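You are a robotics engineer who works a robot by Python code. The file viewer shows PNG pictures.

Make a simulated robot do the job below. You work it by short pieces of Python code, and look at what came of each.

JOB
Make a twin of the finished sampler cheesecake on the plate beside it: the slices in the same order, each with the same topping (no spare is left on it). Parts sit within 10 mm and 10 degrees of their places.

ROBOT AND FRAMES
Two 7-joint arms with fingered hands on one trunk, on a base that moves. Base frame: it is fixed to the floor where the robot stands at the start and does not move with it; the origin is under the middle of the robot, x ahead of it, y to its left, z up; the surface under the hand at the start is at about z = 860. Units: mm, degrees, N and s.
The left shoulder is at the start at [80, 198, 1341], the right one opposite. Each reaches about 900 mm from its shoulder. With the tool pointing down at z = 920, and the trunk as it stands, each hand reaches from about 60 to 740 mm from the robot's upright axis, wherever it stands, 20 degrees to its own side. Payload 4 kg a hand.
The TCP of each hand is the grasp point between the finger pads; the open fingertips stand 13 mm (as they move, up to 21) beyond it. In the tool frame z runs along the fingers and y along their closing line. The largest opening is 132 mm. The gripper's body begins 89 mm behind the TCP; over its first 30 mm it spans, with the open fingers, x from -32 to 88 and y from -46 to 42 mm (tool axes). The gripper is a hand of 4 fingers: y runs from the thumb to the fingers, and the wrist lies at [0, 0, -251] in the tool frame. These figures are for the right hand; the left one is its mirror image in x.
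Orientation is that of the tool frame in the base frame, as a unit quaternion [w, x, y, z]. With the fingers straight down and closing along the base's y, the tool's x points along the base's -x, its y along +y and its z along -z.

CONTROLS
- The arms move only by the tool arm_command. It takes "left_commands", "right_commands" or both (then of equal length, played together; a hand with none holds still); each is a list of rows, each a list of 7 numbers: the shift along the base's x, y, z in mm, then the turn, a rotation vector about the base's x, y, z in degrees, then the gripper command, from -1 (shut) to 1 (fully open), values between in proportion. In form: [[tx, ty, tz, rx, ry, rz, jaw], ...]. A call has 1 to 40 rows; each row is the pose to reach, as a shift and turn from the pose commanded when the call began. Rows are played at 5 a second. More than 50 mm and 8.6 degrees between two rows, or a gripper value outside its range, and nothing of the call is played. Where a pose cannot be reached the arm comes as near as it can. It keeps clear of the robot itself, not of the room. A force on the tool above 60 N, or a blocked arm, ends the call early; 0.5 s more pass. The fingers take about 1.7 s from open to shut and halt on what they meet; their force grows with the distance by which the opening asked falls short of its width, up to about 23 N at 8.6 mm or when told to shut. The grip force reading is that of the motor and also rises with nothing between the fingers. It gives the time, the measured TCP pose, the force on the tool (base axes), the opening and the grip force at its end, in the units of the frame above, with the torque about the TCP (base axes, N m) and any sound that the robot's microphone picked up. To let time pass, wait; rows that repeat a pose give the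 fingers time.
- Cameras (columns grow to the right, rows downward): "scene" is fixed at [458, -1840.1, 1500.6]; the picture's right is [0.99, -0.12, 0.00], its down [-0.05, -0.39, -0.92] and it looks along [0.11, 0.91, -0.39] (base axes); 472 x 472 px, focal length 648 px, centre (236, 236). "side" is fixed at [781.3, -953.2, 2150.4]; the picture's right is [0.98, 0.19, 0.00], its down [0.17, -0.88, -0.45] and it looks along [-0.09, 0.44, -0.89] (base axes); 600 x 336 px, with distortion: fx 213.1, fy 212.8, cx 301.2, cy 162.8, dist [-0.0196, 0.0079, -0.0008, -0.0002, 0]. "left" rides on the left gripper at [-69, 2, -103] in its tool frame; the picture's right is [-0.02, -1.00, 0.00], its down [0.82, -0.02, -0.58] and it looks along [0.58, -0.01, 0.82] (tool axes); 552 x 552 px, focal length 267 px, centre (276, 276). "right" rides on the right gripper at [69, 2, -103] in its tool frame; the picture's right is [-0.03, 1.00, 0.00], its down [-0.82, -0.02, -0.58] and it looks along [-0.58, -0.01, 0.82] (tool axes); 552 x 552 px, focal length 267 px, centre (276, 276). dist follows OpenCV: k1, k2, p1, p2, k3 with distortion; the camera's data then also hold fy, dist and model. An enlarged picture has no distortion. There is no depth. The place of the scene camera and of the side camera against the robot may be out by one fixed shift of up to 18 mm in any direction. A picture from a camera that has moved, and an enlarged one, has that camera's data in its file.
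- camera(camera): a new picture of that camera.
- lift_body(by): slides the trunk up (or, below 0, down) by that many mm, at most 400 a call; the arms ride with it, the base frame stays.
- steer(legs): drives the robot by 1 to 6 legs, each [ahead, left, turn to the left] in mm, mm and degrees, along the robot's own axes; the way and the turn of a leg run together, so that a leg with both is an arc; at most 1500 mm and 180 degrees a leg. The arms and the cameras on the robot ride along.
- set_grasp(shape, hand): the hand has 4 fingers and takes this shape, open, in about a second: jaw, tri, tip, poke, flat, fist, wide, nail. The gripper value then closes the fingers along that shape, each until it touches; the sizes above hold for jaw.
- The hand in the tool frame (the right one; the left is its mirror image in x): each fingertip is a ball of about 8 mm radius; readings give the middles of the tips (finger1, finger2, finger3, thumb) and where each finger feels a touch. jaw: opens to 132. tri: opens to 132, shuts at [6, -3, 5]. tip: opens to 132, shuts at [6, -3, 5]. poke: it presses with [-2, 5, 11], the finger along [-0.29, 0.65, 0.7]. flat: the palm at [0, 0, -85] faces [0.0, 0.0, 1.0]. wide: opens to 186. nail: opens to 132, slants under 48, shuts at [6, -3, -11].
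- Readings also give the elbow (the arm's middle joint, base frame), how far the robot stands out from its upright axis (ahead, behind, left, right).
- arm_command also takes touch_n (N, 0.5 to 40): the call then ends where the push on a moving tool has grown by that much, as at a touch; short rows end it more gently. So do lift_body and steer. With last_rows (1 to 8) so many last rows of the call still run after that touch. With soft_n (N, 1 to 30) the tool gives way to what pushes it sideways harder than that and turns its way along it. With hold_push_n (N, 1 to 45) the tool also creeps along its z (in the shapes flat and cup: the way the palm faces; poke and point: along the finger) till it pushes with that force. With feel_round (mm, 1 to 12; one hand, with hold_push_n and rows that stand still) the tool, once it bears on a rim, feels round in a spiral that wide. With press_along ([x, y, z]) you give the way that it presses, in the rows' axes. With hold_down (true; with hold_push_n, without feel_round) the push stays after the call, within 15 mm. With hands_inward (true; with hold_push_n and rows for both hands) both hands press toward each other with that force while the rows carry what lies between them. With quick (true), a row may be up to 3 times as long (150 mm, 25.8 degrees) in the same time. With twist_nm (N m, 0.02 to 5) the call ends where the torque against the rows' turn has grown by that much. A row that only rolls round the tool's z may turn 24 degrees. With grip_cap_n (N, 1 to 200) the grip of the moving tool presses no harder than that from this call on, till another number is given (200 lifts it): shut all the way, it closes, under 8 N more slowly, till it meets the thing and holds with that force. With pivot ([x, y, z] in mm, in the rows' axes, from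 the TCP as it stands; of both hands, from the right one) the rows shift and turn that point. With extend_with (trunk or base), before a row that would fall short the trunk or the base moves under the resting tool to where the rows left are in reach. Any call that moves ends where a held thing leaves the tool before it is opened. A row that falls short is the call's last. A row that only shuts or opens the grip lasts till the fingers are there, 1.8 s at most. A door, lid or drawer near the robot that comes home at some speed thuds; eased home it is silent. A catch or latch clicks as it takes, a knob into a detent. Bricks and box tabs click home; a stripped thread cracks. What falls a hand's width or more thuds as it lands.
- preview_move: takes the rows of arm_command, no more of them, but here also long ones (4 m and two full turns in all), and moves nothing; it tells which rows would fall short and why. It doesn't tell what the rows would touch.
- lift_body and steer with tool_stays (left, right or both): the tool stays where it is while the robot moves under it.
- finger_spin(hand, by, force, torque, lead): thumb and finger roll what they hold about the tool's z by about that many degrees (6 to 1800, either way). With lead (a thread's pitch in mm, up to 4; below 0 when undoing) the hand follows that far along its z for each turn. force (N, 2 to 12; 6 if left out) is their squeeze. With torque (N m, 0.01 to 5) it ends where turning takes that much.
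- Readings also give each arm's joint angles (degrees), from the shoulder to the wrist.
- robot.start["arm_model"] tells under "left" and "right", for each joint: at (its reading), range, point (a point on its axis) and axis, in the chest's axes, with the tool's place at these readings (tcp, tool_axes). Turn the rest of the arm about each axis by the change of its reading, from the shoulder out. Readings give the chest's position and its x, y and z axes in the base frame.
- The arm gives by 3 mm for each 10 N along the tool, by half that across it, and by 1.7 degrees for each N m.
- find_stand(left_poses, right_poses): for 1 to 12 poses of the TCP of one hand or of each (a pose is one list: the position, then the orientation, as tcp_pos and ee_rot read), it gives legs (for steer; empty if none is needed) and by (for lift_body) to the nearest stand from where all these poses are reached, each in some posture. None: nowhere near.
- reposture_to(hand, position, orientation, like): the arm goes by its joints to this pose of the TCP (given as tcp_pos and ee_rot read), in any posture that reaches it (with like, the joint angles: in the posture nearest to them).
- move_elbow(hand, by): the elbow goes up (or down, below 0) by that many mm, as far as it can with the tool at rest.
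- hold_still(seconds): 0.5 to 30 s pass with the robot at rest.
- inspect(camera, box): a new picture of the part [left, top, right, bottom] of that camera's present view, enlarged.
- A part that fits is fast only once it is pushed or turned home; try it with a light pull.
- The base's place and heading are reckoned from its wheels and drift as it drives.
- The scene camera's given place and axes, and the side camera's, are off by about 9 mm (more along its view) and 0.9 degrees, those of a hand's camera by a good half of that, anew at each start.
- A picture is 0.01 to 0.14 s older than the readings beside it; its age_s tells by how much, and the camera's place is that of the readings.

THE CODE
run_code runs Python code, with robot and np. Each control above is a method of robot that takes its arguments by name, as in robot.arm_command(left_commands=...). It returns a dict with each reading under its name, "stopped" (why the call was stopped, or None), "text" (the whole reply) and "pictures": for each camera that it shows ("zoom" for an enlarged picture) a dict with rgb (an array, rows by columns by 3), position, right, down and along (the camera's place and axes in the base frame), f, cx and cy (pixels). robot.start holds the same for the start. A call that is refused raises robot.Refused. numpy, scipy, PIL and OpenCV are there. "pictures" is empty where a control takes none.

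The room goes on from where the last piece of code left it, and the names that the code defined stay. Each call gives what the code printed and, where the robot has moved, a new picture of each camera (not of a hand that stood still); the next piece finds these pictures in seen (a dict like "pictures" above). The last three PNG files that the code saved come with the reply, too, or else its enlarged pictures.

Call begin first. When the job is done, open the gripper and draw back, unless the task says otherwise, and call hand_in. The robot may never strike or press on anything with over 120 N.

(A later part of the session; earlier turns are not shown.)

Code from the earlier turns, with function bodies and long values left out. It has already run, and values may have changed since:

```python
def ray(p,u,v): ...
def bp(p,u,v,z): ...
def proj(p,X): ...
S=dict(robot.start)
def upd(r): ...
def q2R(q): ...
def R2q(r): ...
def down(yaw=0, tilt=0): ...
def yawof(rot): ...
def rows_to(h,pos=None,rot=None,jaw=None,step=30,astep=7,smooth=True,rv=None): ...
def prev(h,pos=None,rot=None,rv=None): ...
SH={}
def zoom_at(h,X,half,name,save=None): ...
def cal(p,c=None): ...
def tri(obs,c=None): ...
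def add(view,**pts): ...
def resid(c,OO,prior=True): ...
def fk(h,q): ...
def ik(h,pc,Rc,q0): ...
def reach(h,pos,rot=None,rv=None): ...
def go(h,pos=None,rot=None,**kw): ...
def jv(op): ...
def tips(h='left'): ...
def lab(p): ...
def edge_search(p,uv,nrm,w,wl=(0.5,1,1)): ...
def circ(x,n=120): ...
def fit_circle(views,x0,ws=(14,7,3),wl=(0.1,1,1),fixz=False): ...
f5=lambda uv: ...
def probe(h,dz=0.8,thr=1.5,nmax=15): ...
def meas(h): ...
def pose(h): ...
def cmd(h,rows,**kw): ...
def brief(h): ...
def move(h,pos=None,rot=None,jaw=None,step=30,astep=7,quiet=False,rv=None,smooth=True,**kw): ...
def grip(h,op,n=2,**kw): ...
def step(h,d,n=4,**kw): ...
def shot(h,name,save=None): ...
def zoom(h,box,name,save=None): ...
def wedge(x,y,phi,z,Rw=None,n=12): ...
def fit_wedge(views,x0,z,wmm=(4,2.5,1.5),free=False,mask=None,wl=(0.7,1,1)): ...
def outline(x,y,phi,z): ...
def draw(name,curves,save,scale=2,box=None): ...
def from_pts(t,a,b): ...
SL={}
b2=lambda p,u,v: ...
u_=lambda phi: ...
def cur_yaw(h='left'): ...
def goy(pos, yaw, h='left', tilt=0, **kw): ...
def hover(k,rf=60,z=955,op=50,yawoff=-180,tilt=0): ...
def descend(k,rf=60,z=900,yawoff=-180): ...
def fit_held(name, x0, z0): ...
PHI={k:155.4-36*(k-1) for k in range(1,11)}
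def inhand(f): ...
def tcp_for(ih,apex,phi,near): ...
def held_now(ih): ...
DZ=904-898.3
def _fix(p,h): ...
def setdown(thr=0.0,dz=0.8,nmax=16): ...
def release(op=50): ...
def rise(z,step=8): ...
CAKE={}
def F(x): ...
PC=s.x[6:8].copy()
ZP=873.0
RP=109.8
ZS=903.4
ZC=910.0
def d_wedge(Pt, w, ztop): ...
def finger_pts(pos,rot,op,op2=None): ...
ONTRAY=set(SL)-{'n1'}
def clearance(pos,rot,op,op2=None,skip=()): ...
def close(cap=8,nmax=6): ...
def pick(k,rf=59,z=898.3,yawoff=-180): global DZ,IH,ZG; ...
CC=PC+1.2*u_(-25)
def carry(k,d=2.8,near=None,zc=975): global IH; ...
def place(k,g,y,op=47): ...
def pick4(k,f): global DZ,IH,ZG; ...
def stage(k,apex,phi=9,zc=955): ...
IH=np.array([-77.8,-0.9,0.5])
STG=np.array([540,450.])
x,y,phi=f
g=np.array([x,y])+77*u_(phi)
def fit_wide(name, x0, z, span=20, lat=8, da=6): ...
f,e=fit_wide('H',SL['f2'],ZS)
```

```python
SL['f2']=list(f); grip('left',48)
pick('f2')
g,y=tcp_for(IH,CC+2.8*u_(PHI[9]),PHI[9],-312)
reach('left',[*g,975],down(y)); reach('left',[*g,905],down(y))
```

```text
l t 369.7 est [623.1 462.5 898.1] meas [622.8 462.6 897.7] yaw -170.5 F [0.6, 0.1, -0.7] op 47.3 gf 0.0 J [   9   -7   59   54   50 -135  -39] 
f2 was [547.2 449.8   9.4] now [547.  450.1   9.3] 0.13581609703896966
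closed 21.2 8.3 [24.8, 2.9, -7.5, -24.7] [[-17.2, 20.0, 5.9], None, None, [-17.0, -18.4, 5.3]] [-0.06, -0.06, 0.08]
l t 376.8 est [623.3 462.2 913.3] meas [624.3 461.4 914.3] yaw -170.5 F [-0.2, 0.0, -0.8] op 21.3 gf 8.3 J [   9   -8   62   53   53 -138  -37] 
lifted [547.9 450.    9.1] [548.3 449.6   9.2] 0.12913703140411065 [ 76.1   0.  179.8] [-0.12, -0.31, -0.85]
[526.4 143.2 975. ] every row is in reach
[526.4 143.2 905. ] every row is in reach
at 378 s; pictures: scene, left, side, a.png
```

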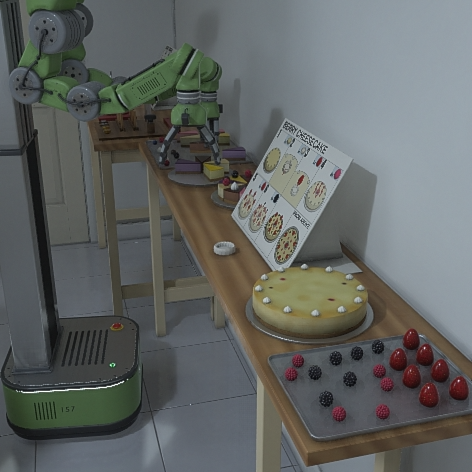

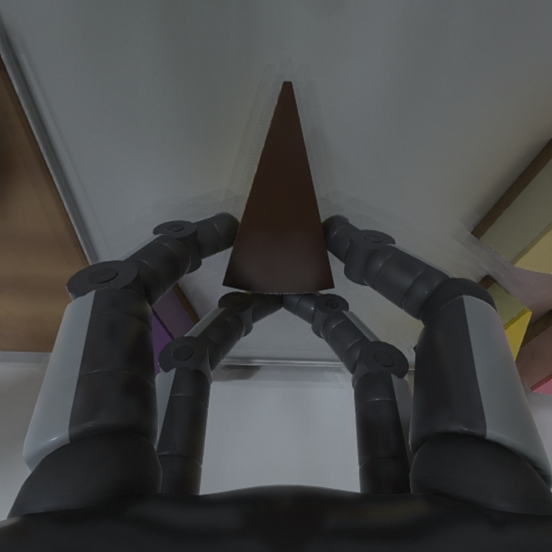

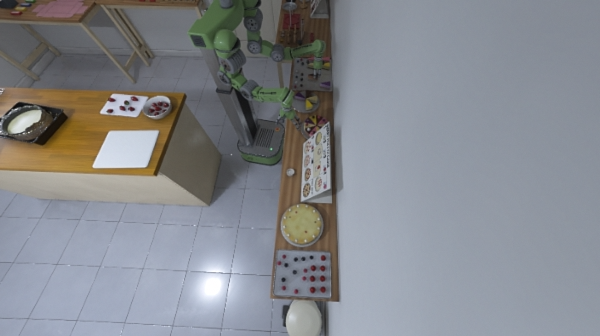

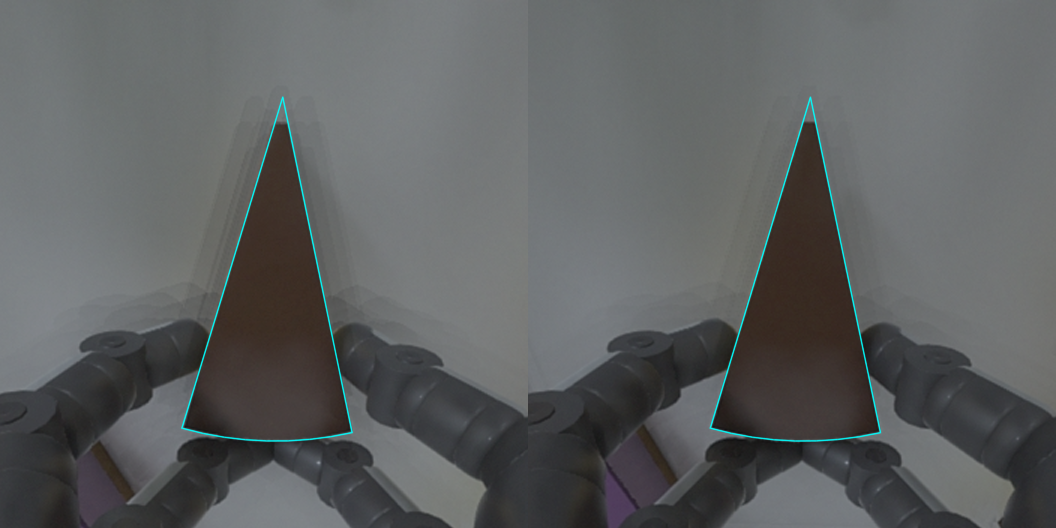

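```python
g,y=carry(9,near=-312)
place(9,g,y)
goy([560,180,1010],-300)
shot('left','V'); 
for j in CAKE: print(j,PHI[j],CAKE[j],fit_wedge(['V'],CAKE[j],ZC))
print(fit_circle(['V'],[*PC,ZP,RP],(6,3),fixz=True))
```

```text
l t 379.5 est [623.6 462.2 975.2] meas [624.2 462.2 975.6] yaw -170.6 F [0.5, 0.7, -0.2] op 21.3 gf 7.2 J [   9  -10   76   47   61 -149  -29] 
l t 386.3 est [526.3 143.3 974.8] meas [526.1 143.6 974.3] yaw 47.7 F [0.2, 0.2, -0.7] op 21.3 gf 8.2 J [ -37  -14   72   55   61 -149 -124] 
inhand [ 76.1   0.  179.8] [ 75.8  -0.4 180. ] 0.2424438150265259
  1 [577.9 202.1 155. ] (array([578.7, 201.7, 154.9]), 0.0834464848266359)
  5 [583.2 202.3  11.2] (array([581.2, 201.1,  12.2]), 0.11187204907870822)
  3 [579.2 205.1  83.4] (array([577.2, 200.7,  80.1]), 0.22930223682356624)
  7 [582.8 197.2 -60.9] (array([583.7, 197.2, -61.4]), 0.29097042861770217)
clear {}
l t 391.6 est [526.  143.9 907.3] meas [525.5 144.1 907.7] yaw 47.4 F [-0.5, -0.5, -0.2] op 20.6 gf 7.5 J [ -37  -12   58   60   50 -135 -135] 
906.3:-0.7  905.8:0.3  
jaw open 46.0 gf 0.0 [[-18.3, 31.6, 4.9], [17.4, 31.4, 5.9], [17.9, -31.6, 4.8], [-19.3, -32.3, 6.5]] {'left_touch': [[-17.0, 19.5, 5.4], None, None, [-17.3, -19.4, 3.9]]}
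released [ 576.9  198.9 -133.1] 0.12984334946921527
l t 398.7 est [525.8 143.8 960. ] meas [525.5 143.4 959.9] yaw 47.4 F [0.0, -0.3, 0.0] op 45.9 gf 0.0 J [ -37  -13   69   56   59 -146 -128] 
9 [ 576.7  199.  -132.6] 0.13464075067566333
l t 400.0 est [ 560.2  180.4 1010.2] meas [ 560.8  181.3 1010.8] yaw 60.0 F [-0.6, 0.3, 0.3] op 45.9 gf 0.2 J [ -30  -13   81   47   64 -153 -116] 
1 155.4 [577.9 202.1 155. ] (array([578. , 201.6, 154.8]), 0.20430247549383673)
5 11.400000000000006 [583.2 202.3  11.2] (array([582.3, 201.7,  11.4]), 0.23554477847033983)
3 83.4 [579.2 205.1  83.4] (array([579.2, 204.8,  83.5]), 0.13835130880944407)
7 -60.599999999999994 [582.8 197.2 -60.9] (array([582.8, 197.2, -60.8]), 0.12692731210638747)
9 -132.6 [ 576.7  199.  -132.6] (array([ 577. ,  199.7, -132.8]), 0.16336459857790392)
(array([578.2, 203.1, 873. , 109.8]), np.float64(0.279974595447481))
at 400 s; pictures: scene, left, side, a.png
```

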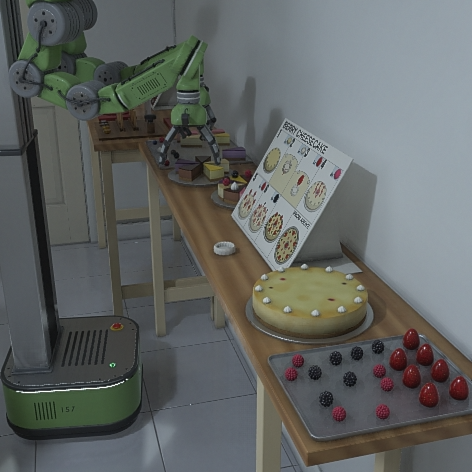

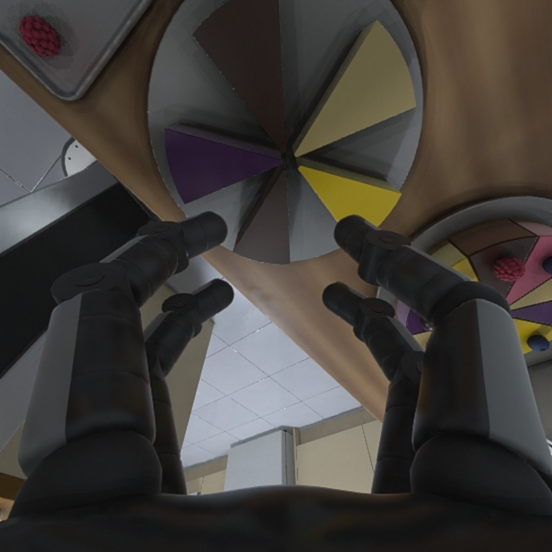

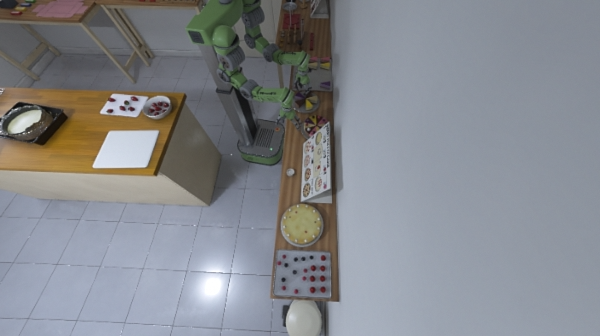

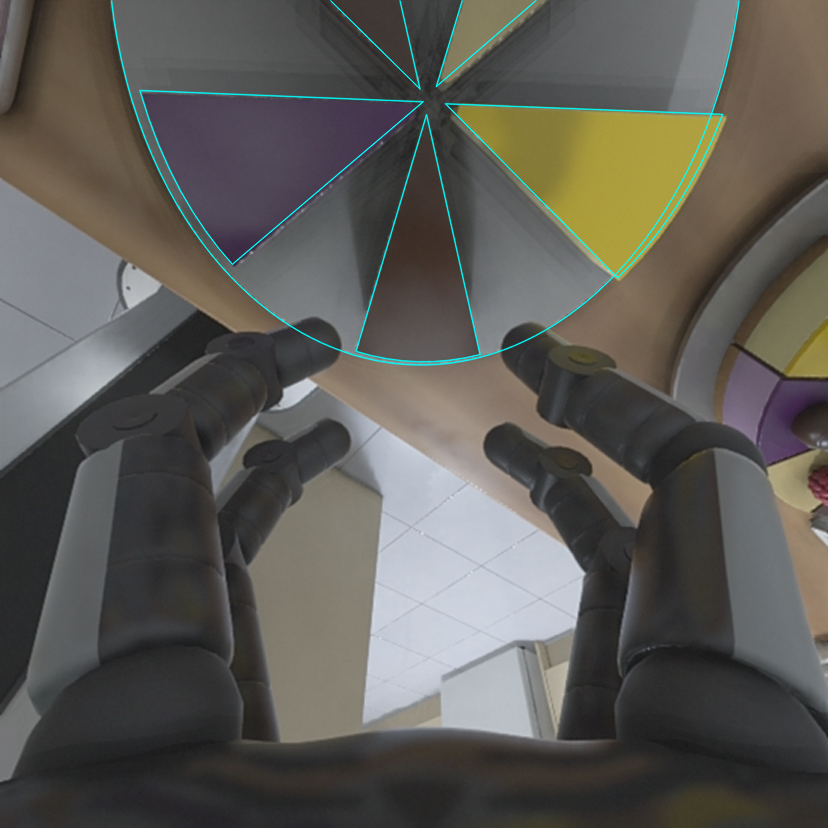

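```python
for j in CAKE: CAKE[j]=fit_wedge(['V'],CAKE[j],ZC)[0]
goy([590,450,985],-171)
def hover(k,rf=59,z=955,op=48,yawoff=-180,wide=True):
    x,y,phi=SL[k]; yaw=phi+yawoff
    if yaw<-320: yaw+=360
    g=np.array([x,y])+(rf+18)*u_(phi)
    goy([*g,max(z,pose('left')[0][2])],yaw,jaw=jv(op),quiet=True)
    goy([*g,z],yaw)
    p=shot('left','H'); f,e=fit_wide('H',SL[k],ZS,span=9,lat=6,da=4); print(k,'was',np.array(SL[k]),'now',f,e)
    SL[k]=list(f)
    x,y,phi=f; g=np.array([x,y])+(rf+18)*u_(phi); print('clear',clearance([*g,898.5],down(phi+yawoff),op),clearance([*g,898.5],down(phi+yawoff),0,0,skip=(k,)))
    draw('H',[outline(*SL[j],ZS) for j in ONTRAY],'a.png',1.5); return f
f=hover('n5',op=47)
for k in('n4','f4','f5'): print(k,np.array(SL[k]),fit_wedge(['H'],SL[k],ZS))
```

```text
l t 405.3 est [589.6 449.9 985. ] meas [588.6 449.7 985. ] yaw -170.9 F [0.0, -0.5, -0.3] op 45.9 gf 0.2 J [   8  -24   92   42   56 -142  -33] 
l t 409.0 est [579.  675.  954.6] meas [578.7 674.1 953.7] yaw -171.3 F [-0.3, -0.9, 0.6] op 45.9 gf 0.2 J [  36    2   67   38   52 -138  -65] 
n5 was [503.1 663.6   8.8] now [506.6 665.1   8.9] 0.07096566962820214
clear {'n5': [3.7, 3.7, 6.9, 6.9], 'n4': [7.1, 75.3, 9.1, 73.9]} {'f5': [42.1, 42.6, 6.6, 8.2]}
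n4 [517.6 590.5   8.9] (array([518.3, 592.6,   8.8]), 0.09498574426891136)
f4 [622.8 606.6   8.7] (array([623.9, 611.6,   0.1]), 0.3722961062939771)
f5 [610.  679.2   9. ] (array([612.2, 681.5,   9. ]), 0.12812361864221405)
at 409 s; pictures: scene, left, side, a.png
```

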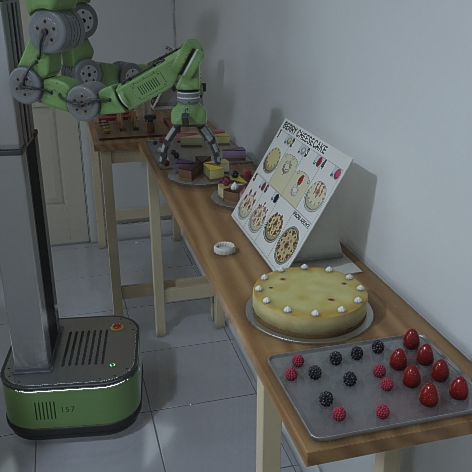

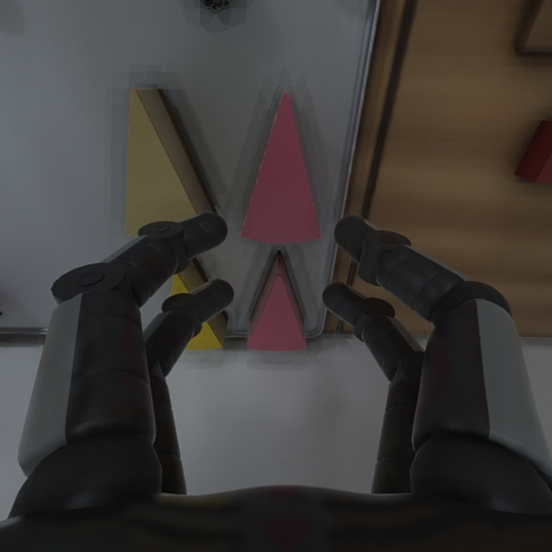

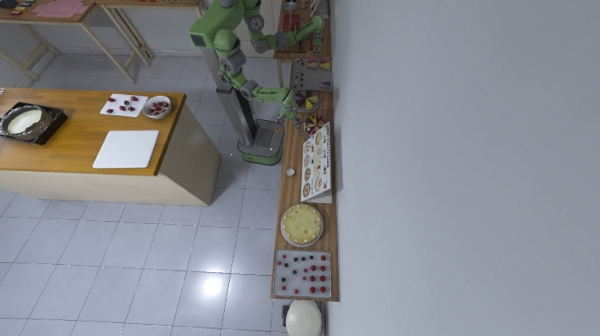

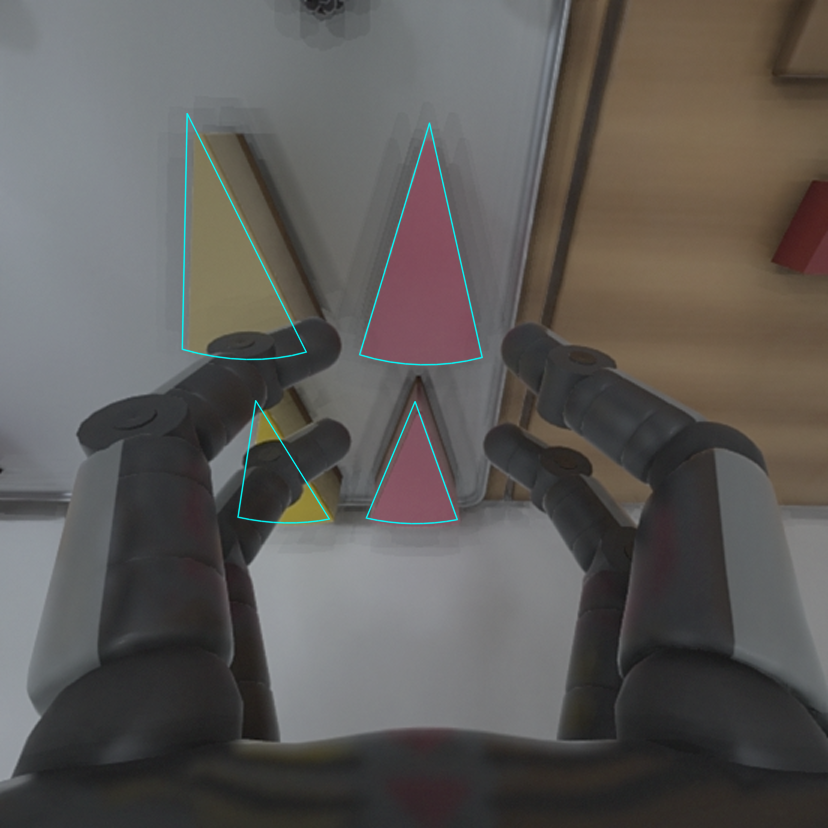

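```python
SL['n4']=list(fit_wedge(['H'],SL['n4'],ZS)[0]); SL['f5']=list(fit_wedge(['H'],SL['f5'],ZS)[0]); SL['f4'][1]+=2
pick('n5')
for d in(28,30,32,34,36):
    g,y=tcp_for(IH,CC+d*u_(PHI[4]),PHI[4],PHI[4]-180); print(d,clearance([*g,ZG+6.7],down(y),46),clearance([*g,ZG+6.7],down(y),35,0))
```

```text
l t 411.8 est [582.9 676.6 898.4] meas [583.4 675.7 898.6] yaw -171.1 F [0.2, -0.8, 0.2] op 45.9 gf 0.1 J [  36    4   57   41   45 -127  -72] 
n5 was [506.6 665.1   8.9] now [507.2 666.4   8.6] 0.06489364545782382
closed 19.9 7.8 [24.6, 3.9, -7.2, -23.8] [[-17.4, 19.6, 5.1], None, None, [-17.0, -17.4, 5.5]] [0.1, 0.13, -0.35]
l t 418.8 est [582.9 676.7 912.9] meas [582.5 677.8 911.8] yaw -171.0 F [-0.9, -0.5, -0.6] op 20.3 gf 8.4 J [  36    3   60   40   47 -130  -70] 
lifted [508.5 664.6   7.9] [508.5 665.    8. ] 0.09052927730046043 [ 75.3  -0.1 179.1] [0.18, 0.37, -0.63]
28 {5: [-4.8, 49.7, 30.6, 63.4], 3: [49.0, -5.5, 62.1, 29.7]} {5: [-5.7, 44.5, 30.0, 45.6], 3: [43.8, -6.5, 44.2, 28.8]}
30 {5: [-2.9, 50.3, 32.6, 64.5], 3: [49.6, -3.6, 63.3, 31.7]} {5: [-3.7, 45.1, 32.0, 47.0], 3: [44.4, -4.6, 45.7, 30.8]}
32 {5: [-1.0, 50.9, 34.6, 65.6], 3: [50.3, -1.7, 64.4, 33.7]} {5: [-1.7, 45.7, 33.9, 48.5], 3: [45.0, -2.6, 47.2, 32.8]}
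34 {5: [0.9, 51.5, 36.6, 66.8], 3: [50.9, 0.1, 65.6, 35.6]} {5: [0.3, 46.3, 35.9, 50.0], 3: [45.6, -0.7, 48.8, 34.8]}
36 {5: [2.9, 52.1, 38.6, 68.0], 3: [51.5, 2.0, 66.8, 37.6]} {5: [2.3, 46.9, 37.9, 51.5], 3: [46.2, 1.3, 50.3, 36.8]}
at 420 s; pictures: scene, left, side, a.png
```

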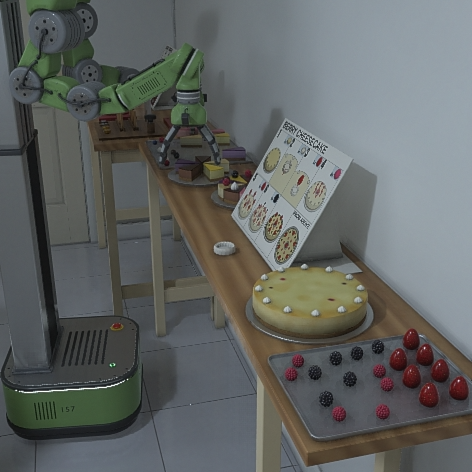

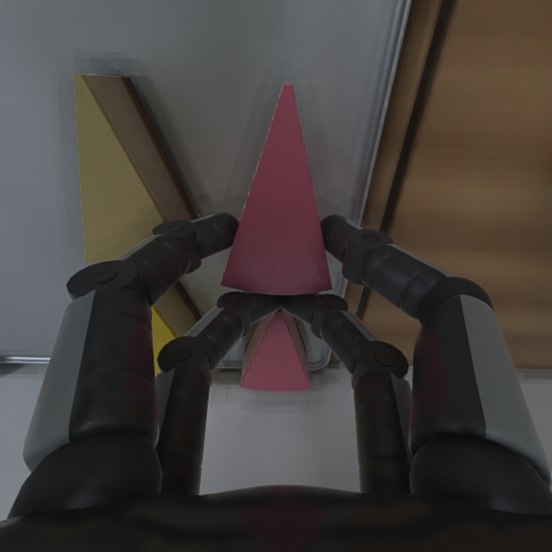

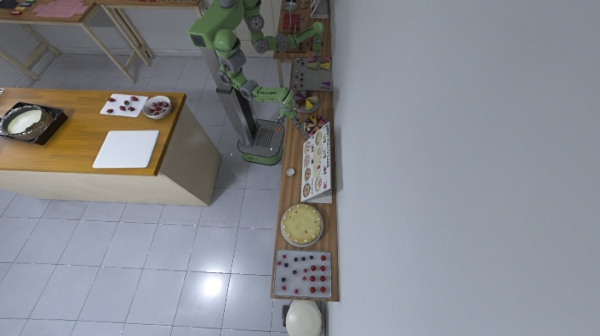

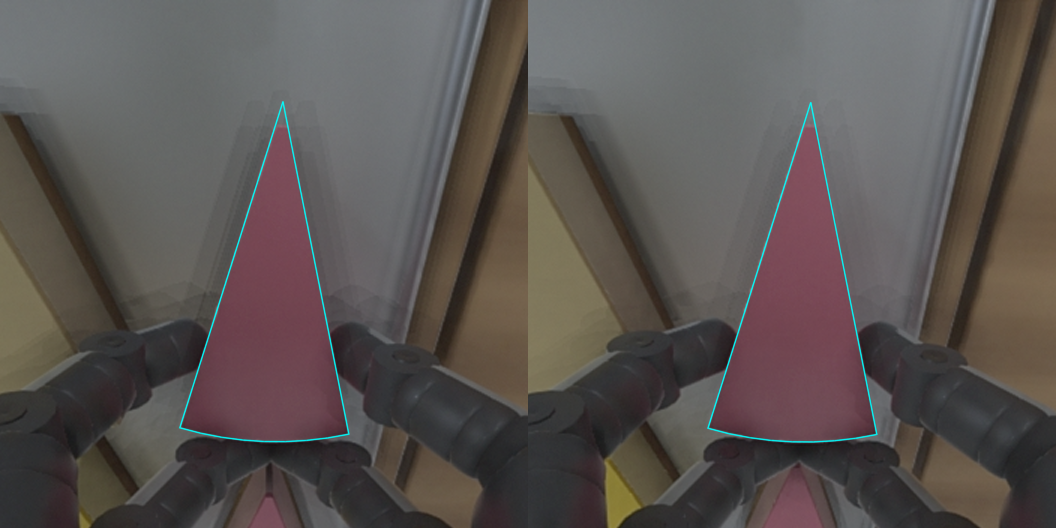

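```python
g,y=carry(4,d=37.5)
place(4,g,y,op=46)
zoom_at('right',[*PC,900],75,'o1','b.png');
```

```text
l t 421.3 est [583.1 676.5 975. ] meas [583.5 676.2 975.1] yaw -171.0 F [-0.6, 0.5, -1.0] op 20.3 gf 7.8 J [  36    3   71   35   54 -140  -63] 
l t 427.6 est [655.1 284.9 975.4] meas [655.1 283.9 976.2] yaw -131.8 F [-0.5, -0.5, -1.1] op 19.8 gf 7.8 J [ -13    0   84   20   48 -131   19] 
inhand [ 75.3  -0.1 179.1] [ 74.7  -0.  179.3] 0.1601340727093704
  1 [578.  201.6 154.8] (array([578. , 201.6, 154.8]), 0.0)
  5 [582.3 201.7  11.4] (array([582.9, 202.4,  11.5]), 0.1641338883010607)
  3 [579.2 204.8  83.5] (array([580.5, 205.2,  83.8]), 0.08175394545218083)
  7 [582.8 197.2 -60.8] (array([582.8, 197.2, -60.8]), 0.0)
  9 [ 577.   199.7 -132.8] (array([ 577. ,  199.7, -132.8]), 0.0)
clear {5: [3.8, 52.8, 39.4, 68.7], 3: [52.4, 3.1, 68.0, 38.7]}
l t 433.9 est [654.7 285.1 908. ] meas [654.3 286.1 908.8] yaw -131.9 F [0.1, 0.0, -0.8] op 20.0 gf 7.9 J [ -13   -1   74   24   41 -120   12] 
907.1:-0.9  906.5:-0.8  905.9:-0.1  905.3:1.4  
jaw open 46.0 gf 0.1 [[-18.3, 31.6, 5.2], [18.3, 30.3, 4.9], [18.1, -30.9, 5.3], [-18.6, -31.7, 5.0]] {'left_touch': [[-16.8, 19.9, 4.7], None, None, [-17.3, -18.4, 5.1]]}
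released [605.6 230.6  47.5] 0.4244435231420166
l t 444.7 est [655.1 285.4 959.8] meas [655.  285.  959.3] yaw -131.8 F [-0.2, -0.3, 0.3] op 46.0 gf 0.0 J [ -13   -1   82   21   46 -128   17] 
4 [606.1 230.2  47.6] 0.2349290508054676
at 445 s; pictures: scene, left, side, a.png, b.png
```

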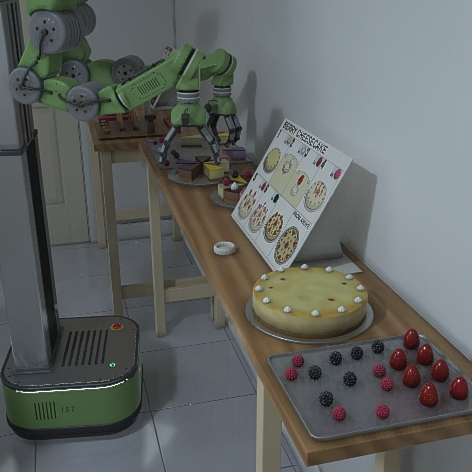

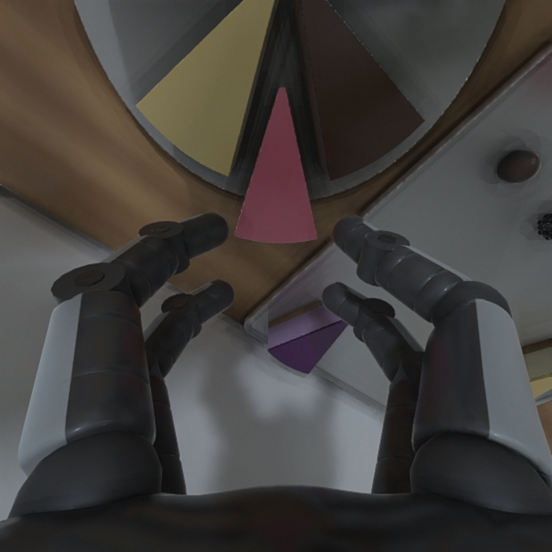

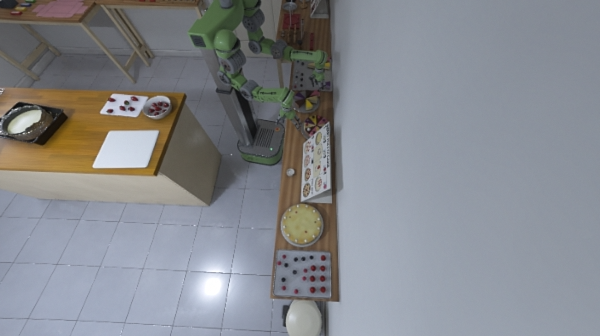

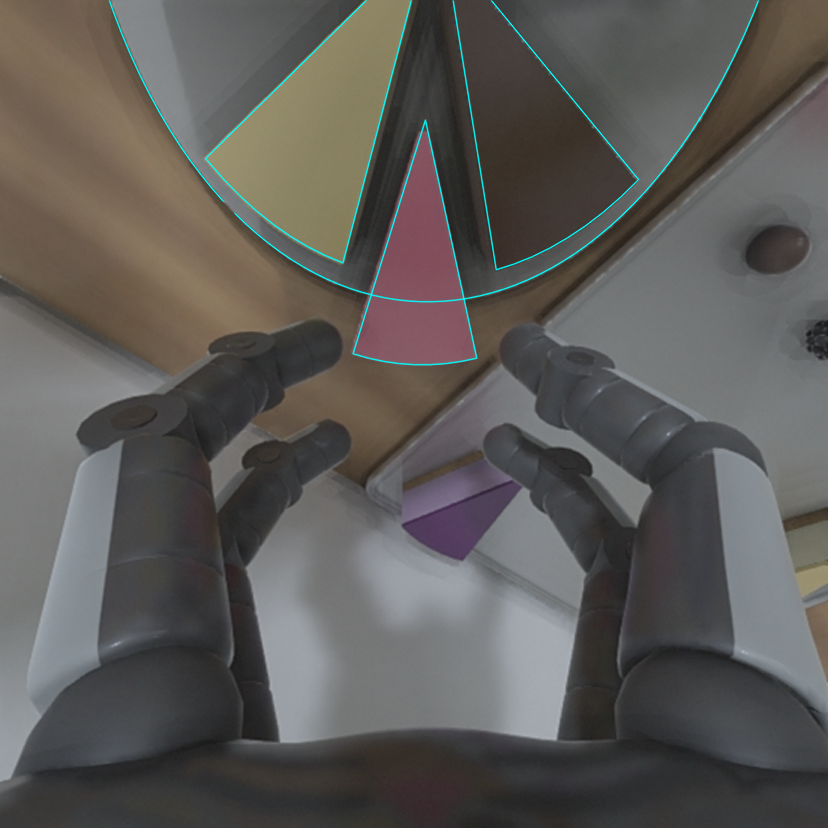

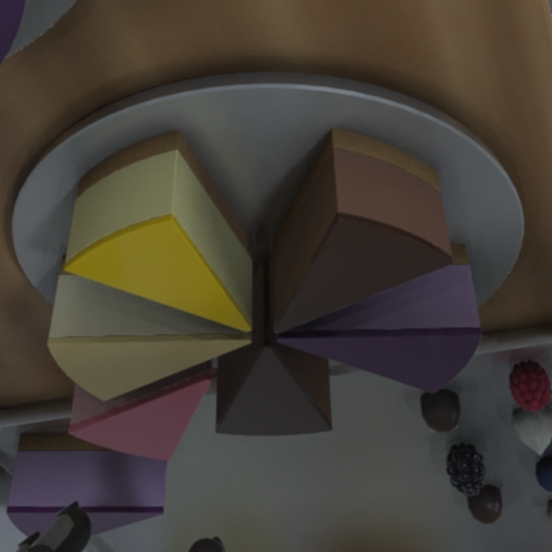

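```python
def gap_apex(k):
    a=CAKE[(k-2)%10+1]; b=CAKE[k%10+1]   # a lies at the larger angle
    da=u_(a[2]-18); db=u_(b[2]+18)
    t=np.linalg.solve(np.c_[da,-db],np.array(b[:2])-np.array(a[:2]))
    return np.array(a[:2])+t[0]*da,(((a[2]-b[2])%360)-36)
PO=14; PA=110.0; ZPUSH=895
def push_start(k,yaw=None,back=7):
    w=CAKE[k]; yaw=cur_yaw() if yaw is None else yaw
    g=np.array(w[:2])+(PA+back)*u_(w[2])
    yaw=w[2]+180*np.round((yaw-w[2])/180)
    print('clear',clearance([*g,ZPUSH],down(yaw),PO))
    goy([*g,pose('left')[0][2]],yaw,jaw=jv(PO),quiet=True); grip('left',PO,n=3)
    goy([*g,925],yaw,step=8,quiet=True)
    goy([*g,ZPUSH],yaw,step=4,touch_n=3.0)
    if S['stopped']: raise RuntimeError('touched')
def push_to(k,apex,touch=4.0,show=True):
    g=np.array(apex)+PA*u_(PHI[k]); yaw=PHI[k]+180*np.round((cur_yaw()-PHI[k])/180)
    move('left',[*g,ZPUSH],down(yaw),step=2,smooth=False,touch_n=touch)
    r=step('left',[0,0,0],3); print(r['left_mean force'],r.get('left_touch'))
    p=pose('left')[0]; est=[*(p[:2]-PA*u_(PHI[k])),PHI[k]]
    shot('left','U'); f,e=fit_wedge(['U'],est,ZC,wmm=(2.5,1.5)); print('est',np.array(est),'fit',f,e); CAKE[k]=np.array(est)
    if show: draw('U',[outline(*CAKE[j],ZC) for j in CAKE],'a.png',1.5)
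ga,w=gap_apex(4); print(ga,w,(ga-CC)@u_(PHI[4]),(ga-CC)@u_(PHI[4]+90))
push_start(4)
push_to(4,CC+11*u_(PHI[4]))
zoom_at('right',[*PC,900],75,'o1','b.png');
```

```text
[576.2 198.3] 36.10536881941448 -4.660045376019137 0.3122878357369181
clear {4: [6.9, 6.9, 42.6, 42.6]}
l t 450.8 est [684.9 316.3 895.4] meas [684.6 315.7 896.2] yaw -132.5 F [0.1, 0.0, -0.1] op 13.9 gf 0.0 J [  -9    7   66   22   38 -116    5] 
l t 454.8 est [661.8 290.3 894.2] meas [662.6 289.8 892.3] yaw -132.6 F [-0.6, 1.4, -0.1] op 13.9 gf 0.0 J [ -12    0   71   23   39 -117    9] 
[0.07, -0.06, -0.25] None
est [587.4 209.3  47.4] fit [587.1 210.   47.1] 0.253051927308239
at 456 s; pictures: scene, left, side, a.png, b.png
```

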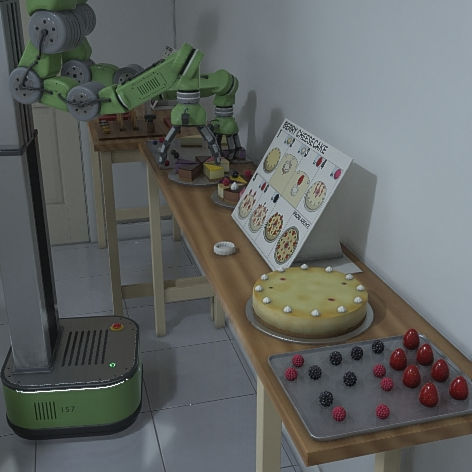

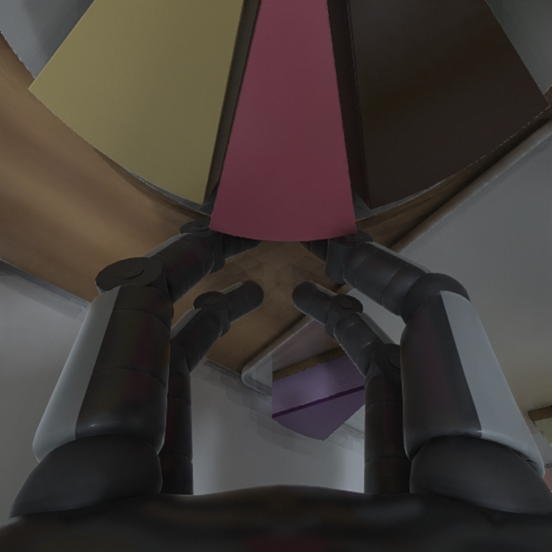

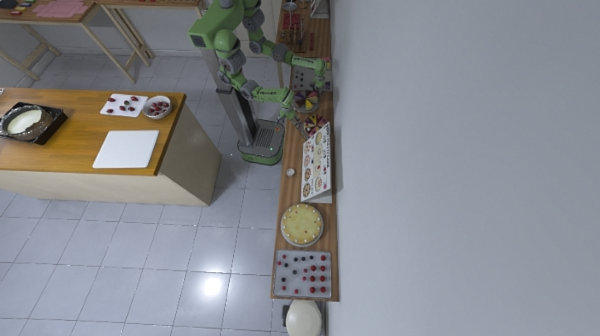

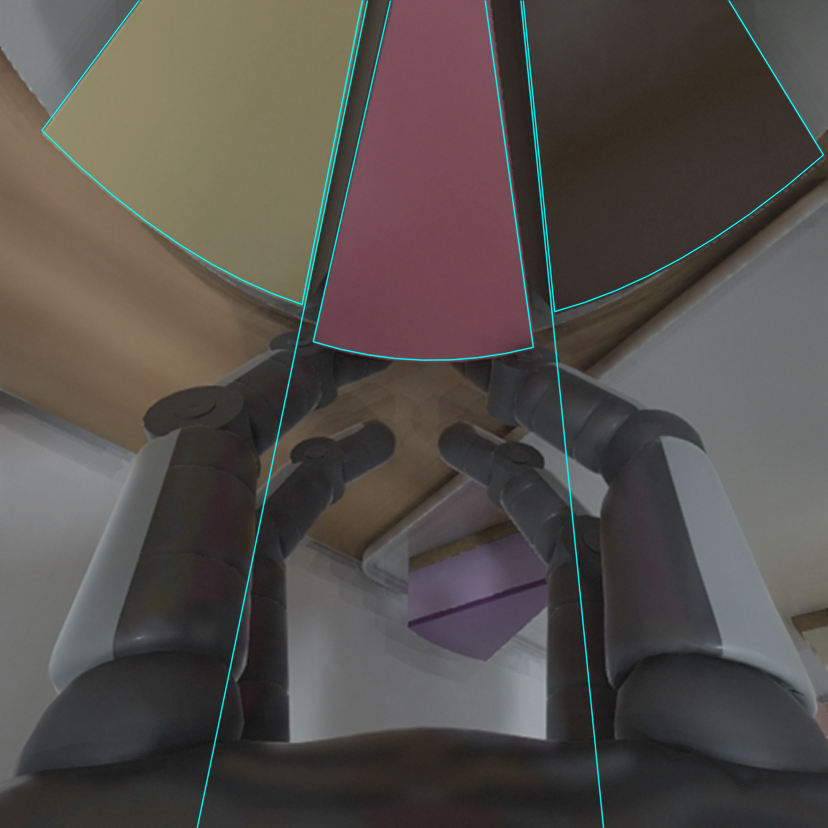

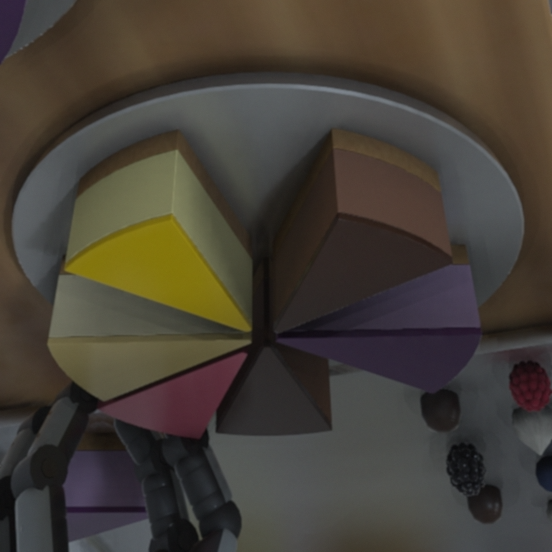

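```python
_draw=draw
def draw(name,curves,save,scale=2,box=None):
    p=cal(SH[name]); return _draw(name,[c for c in curves if ((c-p['position'])@p['along']).min()>10],save,scale,box)
def push_end(k):
    p=pose('left')[0]; g=p[:2]+10*u_(PHI[k])
    goy([*g,ZPUSH],cur_yaw(),step=4,quiet=True)
    rise(965,12)
def survey(name='V',pos=None,yaw=None):
    yaw=cur_yaw() if yaw is None else yaw
    g=CC-25*u_(yaw) if pos is None else pos
    goy([*g,1000],yaw,jaw=jv(110)); grip('left',110)
    shot('left',name)
    for j in sorted(CAKE):
        f,e=fit_wedge([name],CAKE[j],ZC,wmm=(2,1.2)); d=f[:2]-CC; print(j,CAKE[j],f,'rad %.1f lat %.1f dphi %.1f e %.2f'%(d@u_(PHI[j]),d@u_(PHI[j]+90),f[2]-PHI[j],e))
    draw(name,[outline(*CAKE[j],ZC) for j in CAKE],'a.png',2.5,[100,0,452,320])
push_to(4,CC+2.8*u_(PHI[4]))
push_end(4)
survey()
```

```text
l t 456.9 est [655.9 284.3 894.9] meas [655.8 283.8 894.8] yaw -132.6 F [0.4, -0.2, -0.2] op 13.9 gf 0.0 J [ -13   -1   73   24   39 -117   10] 
[0.0, 0.1, -0.31] None
est [581.4 203.3  47.4] fit [581.4 203.7  47.4] 0.18138219354319327
l t 460.6 est [662.5 291.9 965.4] meas [662.4 292.  966.3] yaw -132.7 F [-0.3, -0.1, 0.3] op 13.9 gf 0.0 J [ -12    1   81   20   46 -129   16] 
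l t 462.3 est [596.6 220.  999.9] meas [596.7 220.4 999.6] yaw -132.7 F [1.0, -0.1, -0.5] op 110.4 gf 0.0 J [ -23  -10   91   30   56 -142   36] 
1 [578.  201.6 154.8] [579.  201.2 155.3] rad 0.4 lat 0.5 dphi -0.1 e 0.11
3 [579.2 204.8  83.5] [580.4 203.3  83.2] rad 1.9 lat -0.6 dphi -0.2 e 0.27
4 [581.4 203.3  47.4] [581.3 203.1  47.3] rad 2.3 lat -0.2 dphi -0.1 e 0.10
5 [582.3 201.7  11.4] [582.4 201.6  11.1] rad 2.8 lat -0.4 dphi -0.3 e 0.18
7 [582.8 197.2 -60.8] [583.3 197.2 -61.3] rad 5.6 lat 1.2 dphi -0.7 e 0.19
9 [ 577.   199.7 -132.8] [ 577.3  199.5 -132.8] rad 3.0 lat -0.3 dphi -0.2 e 0.07
at 463 s; pictures: scene, left, side, a.png
```

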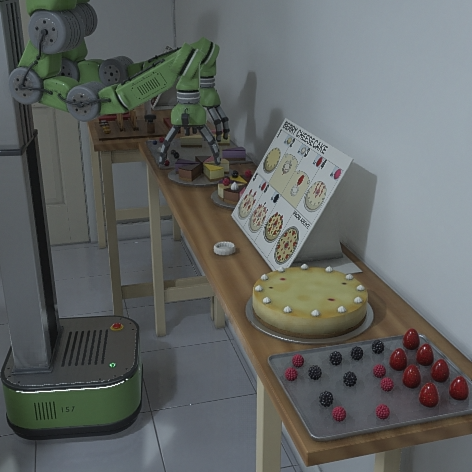

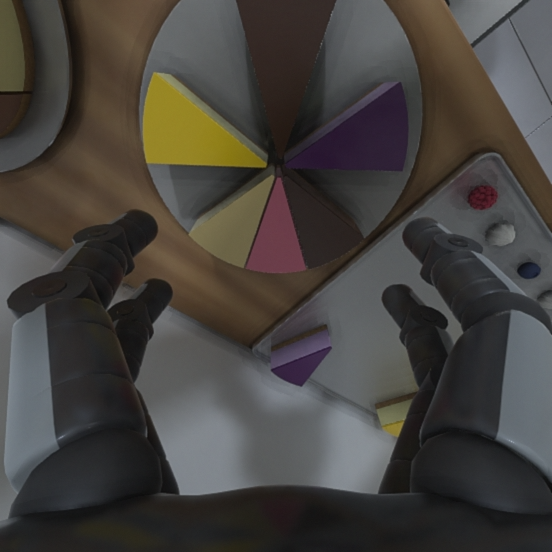

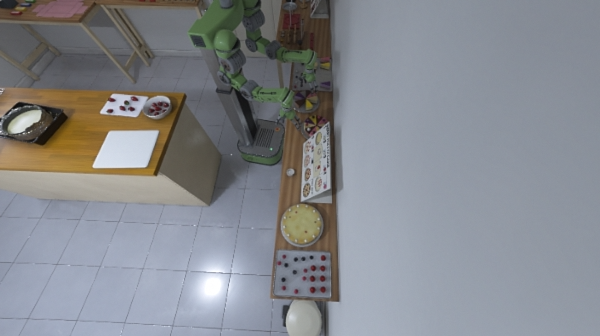

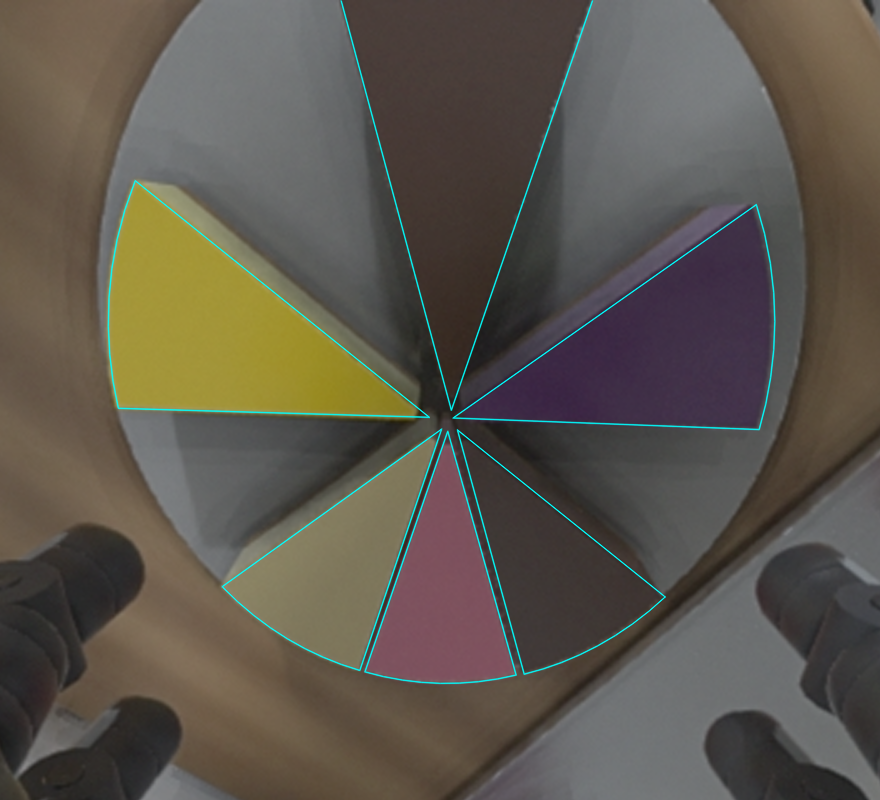

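```python
for d in(114.5,155):
    g=CC+d*u_(PHI[10]); reach('left',[*g,960],down(PHI[10])); reach('left',[*g,895],down(PHI[10]))
goy([590,480,985],-60,jaw=jv(48))
f=hover('n4',op=47,yawoff=0)
```

```text
[467.3 178.9 960. ] every row is in reach
[467.3 178.9 895. ] every row is in reach
[427.6 170.9 960. ] every row is in reach
[427.6 170.9 895. ] every row is in reach
l t 465.8 est [590.  479.7 984.9] meas [589.9 478.9 984.8] yaw -60.0 F [-0.9, 0.8, -0.1] op 48.4 gf 0.1 J [  12  -21   90   42   58 -145   76] 
l t 470.3 est [594.6 604.4 954.9] meas [595.2 604.4 954.5] yaw 8.8 F [-0.5, 0.1, 0.1] op 47.8 gf 0.1 J [  28   -8   84   29   48 -131  119] 
n4 was [518.3 592.6   8.8] now [518.5 593.3   8.7] 0.07978642612814556
clear {'n4': [6.9, 6.9, 3.7, 3.7]} {'f4': [8.5, 8.0, 43.3, 43.2]}
at 470 s; pictures: scene, left, side, a.png
```

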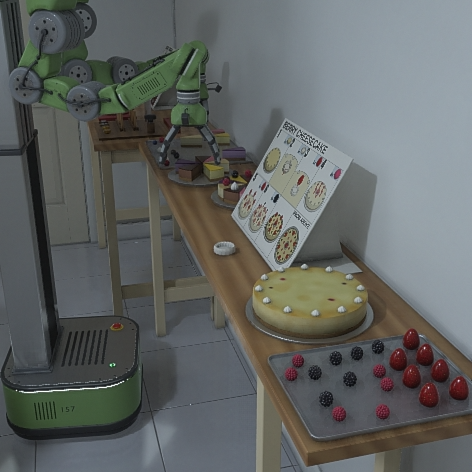

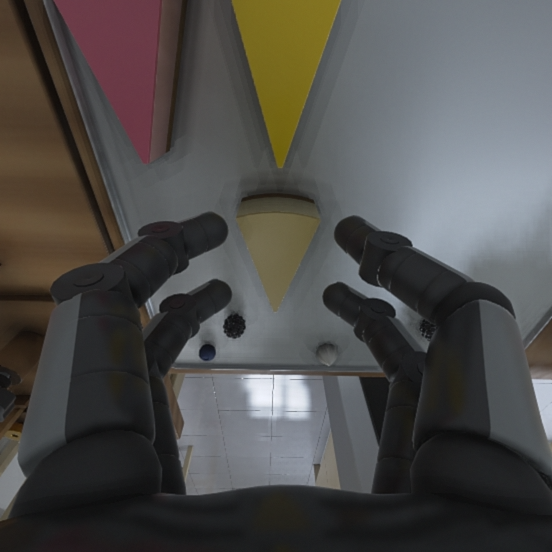

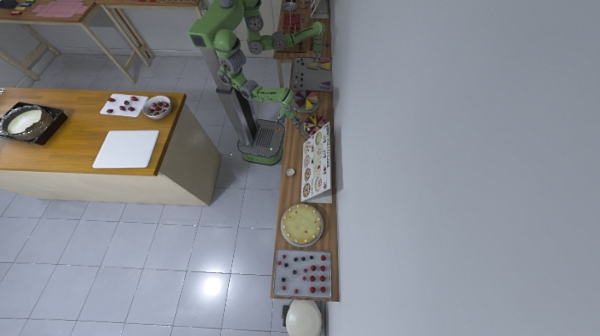

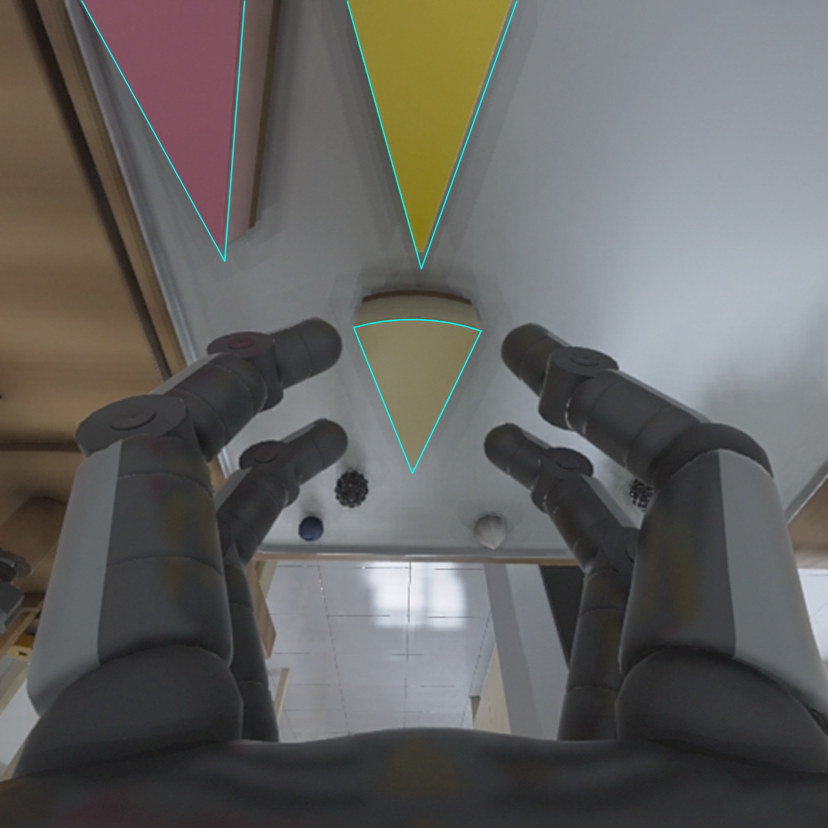

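```python
for k in('f4','f5'): print(k,np.array(SL[k]),fit_wedge(['H'],SL[k],ZS))
pick('n4',yawoff=0)
rise(975,15)
goy([585,400,975],-80,step=15,astep=5)
g,y=carry(10,d=37.5,near=-168.6)
draw('T',[outline(*CAKE[j],ZC) for j in CAKE]+[outline(*held_now(IH),pose('left')[0][2]+DZ)],'b.png',2,[100,150,452,452]);
```

```text
f4 [622.8 608.6   8.7] (array([624.7, 609.5,   8.8]), 0.05217300744009222)
f5 [612.2 681.5   9. ] (array([612.4, 682.2,   8.7]), 0.08168474667165013)
l t 473.0 est [594.2 604.9 898.2] meas [593.  604.9 898.1] yaw 8.7 F [0.2, 0.3, 0.6] op 47.8 gf 0.0 J [  28   -8   75   31   42 -121  113] 
n4 was [518.5 593.3   8.7] now [519.2 592.9   8.9] 0.24427922741703442
closed 9.8 7.8 [5.2, 24.9, -23.6, -5.8] [None, [17.4, 19.3, 5.2], [16.3, -19.9, 4.9], None] [-0.27, -0.02, -0.71]
l t 481.2 est [594.2 605.1 912.9] meas [594.1 605.5 912.7] yaw 8.8 F [0.0, 0.2, 0.2] op 9.8 gf 8.1 J [  28   -8   78   30   43 -124  114] 
lifted [519.3 593.3   9.1] [519.1 593.6   9. ] 0.25243071188483734 [-76.    0.1   0.2] [0.13, -0.11, -0.9]
l t 484.5 est [594.1 605.2 974.9] meas [594.  605.5 974.6] yaw 8.8 F [-0.4, 0.0, -0.5] op 9.8 gf 8.1 J [  28   -7   86   28   50 -135  122] 
l t 489.1 est [585.1 399.8 974.8] meas [585.3 399.4 974.2] yaw -80.0 F [0.2, -0.5, -1.5] op 9.8 gf 8.3 J [   1  -25   88   49   59 -146   68] 
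l t 489.5 est [585.2 399.7 974.8] meas [585.3 399.5 974.3] yaw -80.0 F [0.3, 0.6, -0.9] op 9.8 gf 8.6 J [   1  -25   88   49   59 -146   68] 
l t 494.8 est [468.4 179.6 975.4] meas [468.7 180.  976.2] yaw -168.7 F [-0.4, 0.5, -1.4] op 9.8 gf 7.7 J [ -38  -35   86   64   67 -156   26] 
inhand [-76.    0.1   0.2] [-76.    0.6  -0.2] 0.1769099271874791
  1 [578.  201.6 154.8] (array([580.6, 200.4, 155.8]), 0.25080398385804875)
  5 [582.3 201.7  11.4] (array([581.8, 200.8,  10.6]), 0.18560757614393258)
  3 [579.2 204.8  83.5] (array([580.6, 202.1,  83.3]), 0.3199999525080831)
  7 [582.8 197.2 -60.8] (array([582.7, 197.4, -61.5]), 0.2644989457137058)
  9 [ 577.   199.7 -132.8] (array([ 579.4,  205. , -132.7]), 0.20168790159158495)
  4 [581.4 203.3  47.4] (array([581. , 201.9,  47.2]), 0.15778864706414034)
clear {1: [68.7, 41.4, 51.9, 6.0], 9: [39.5, 67.9, 4.1, 51.9]}
at 497 s; pictures: scene, left, side, a.png, b.png
```

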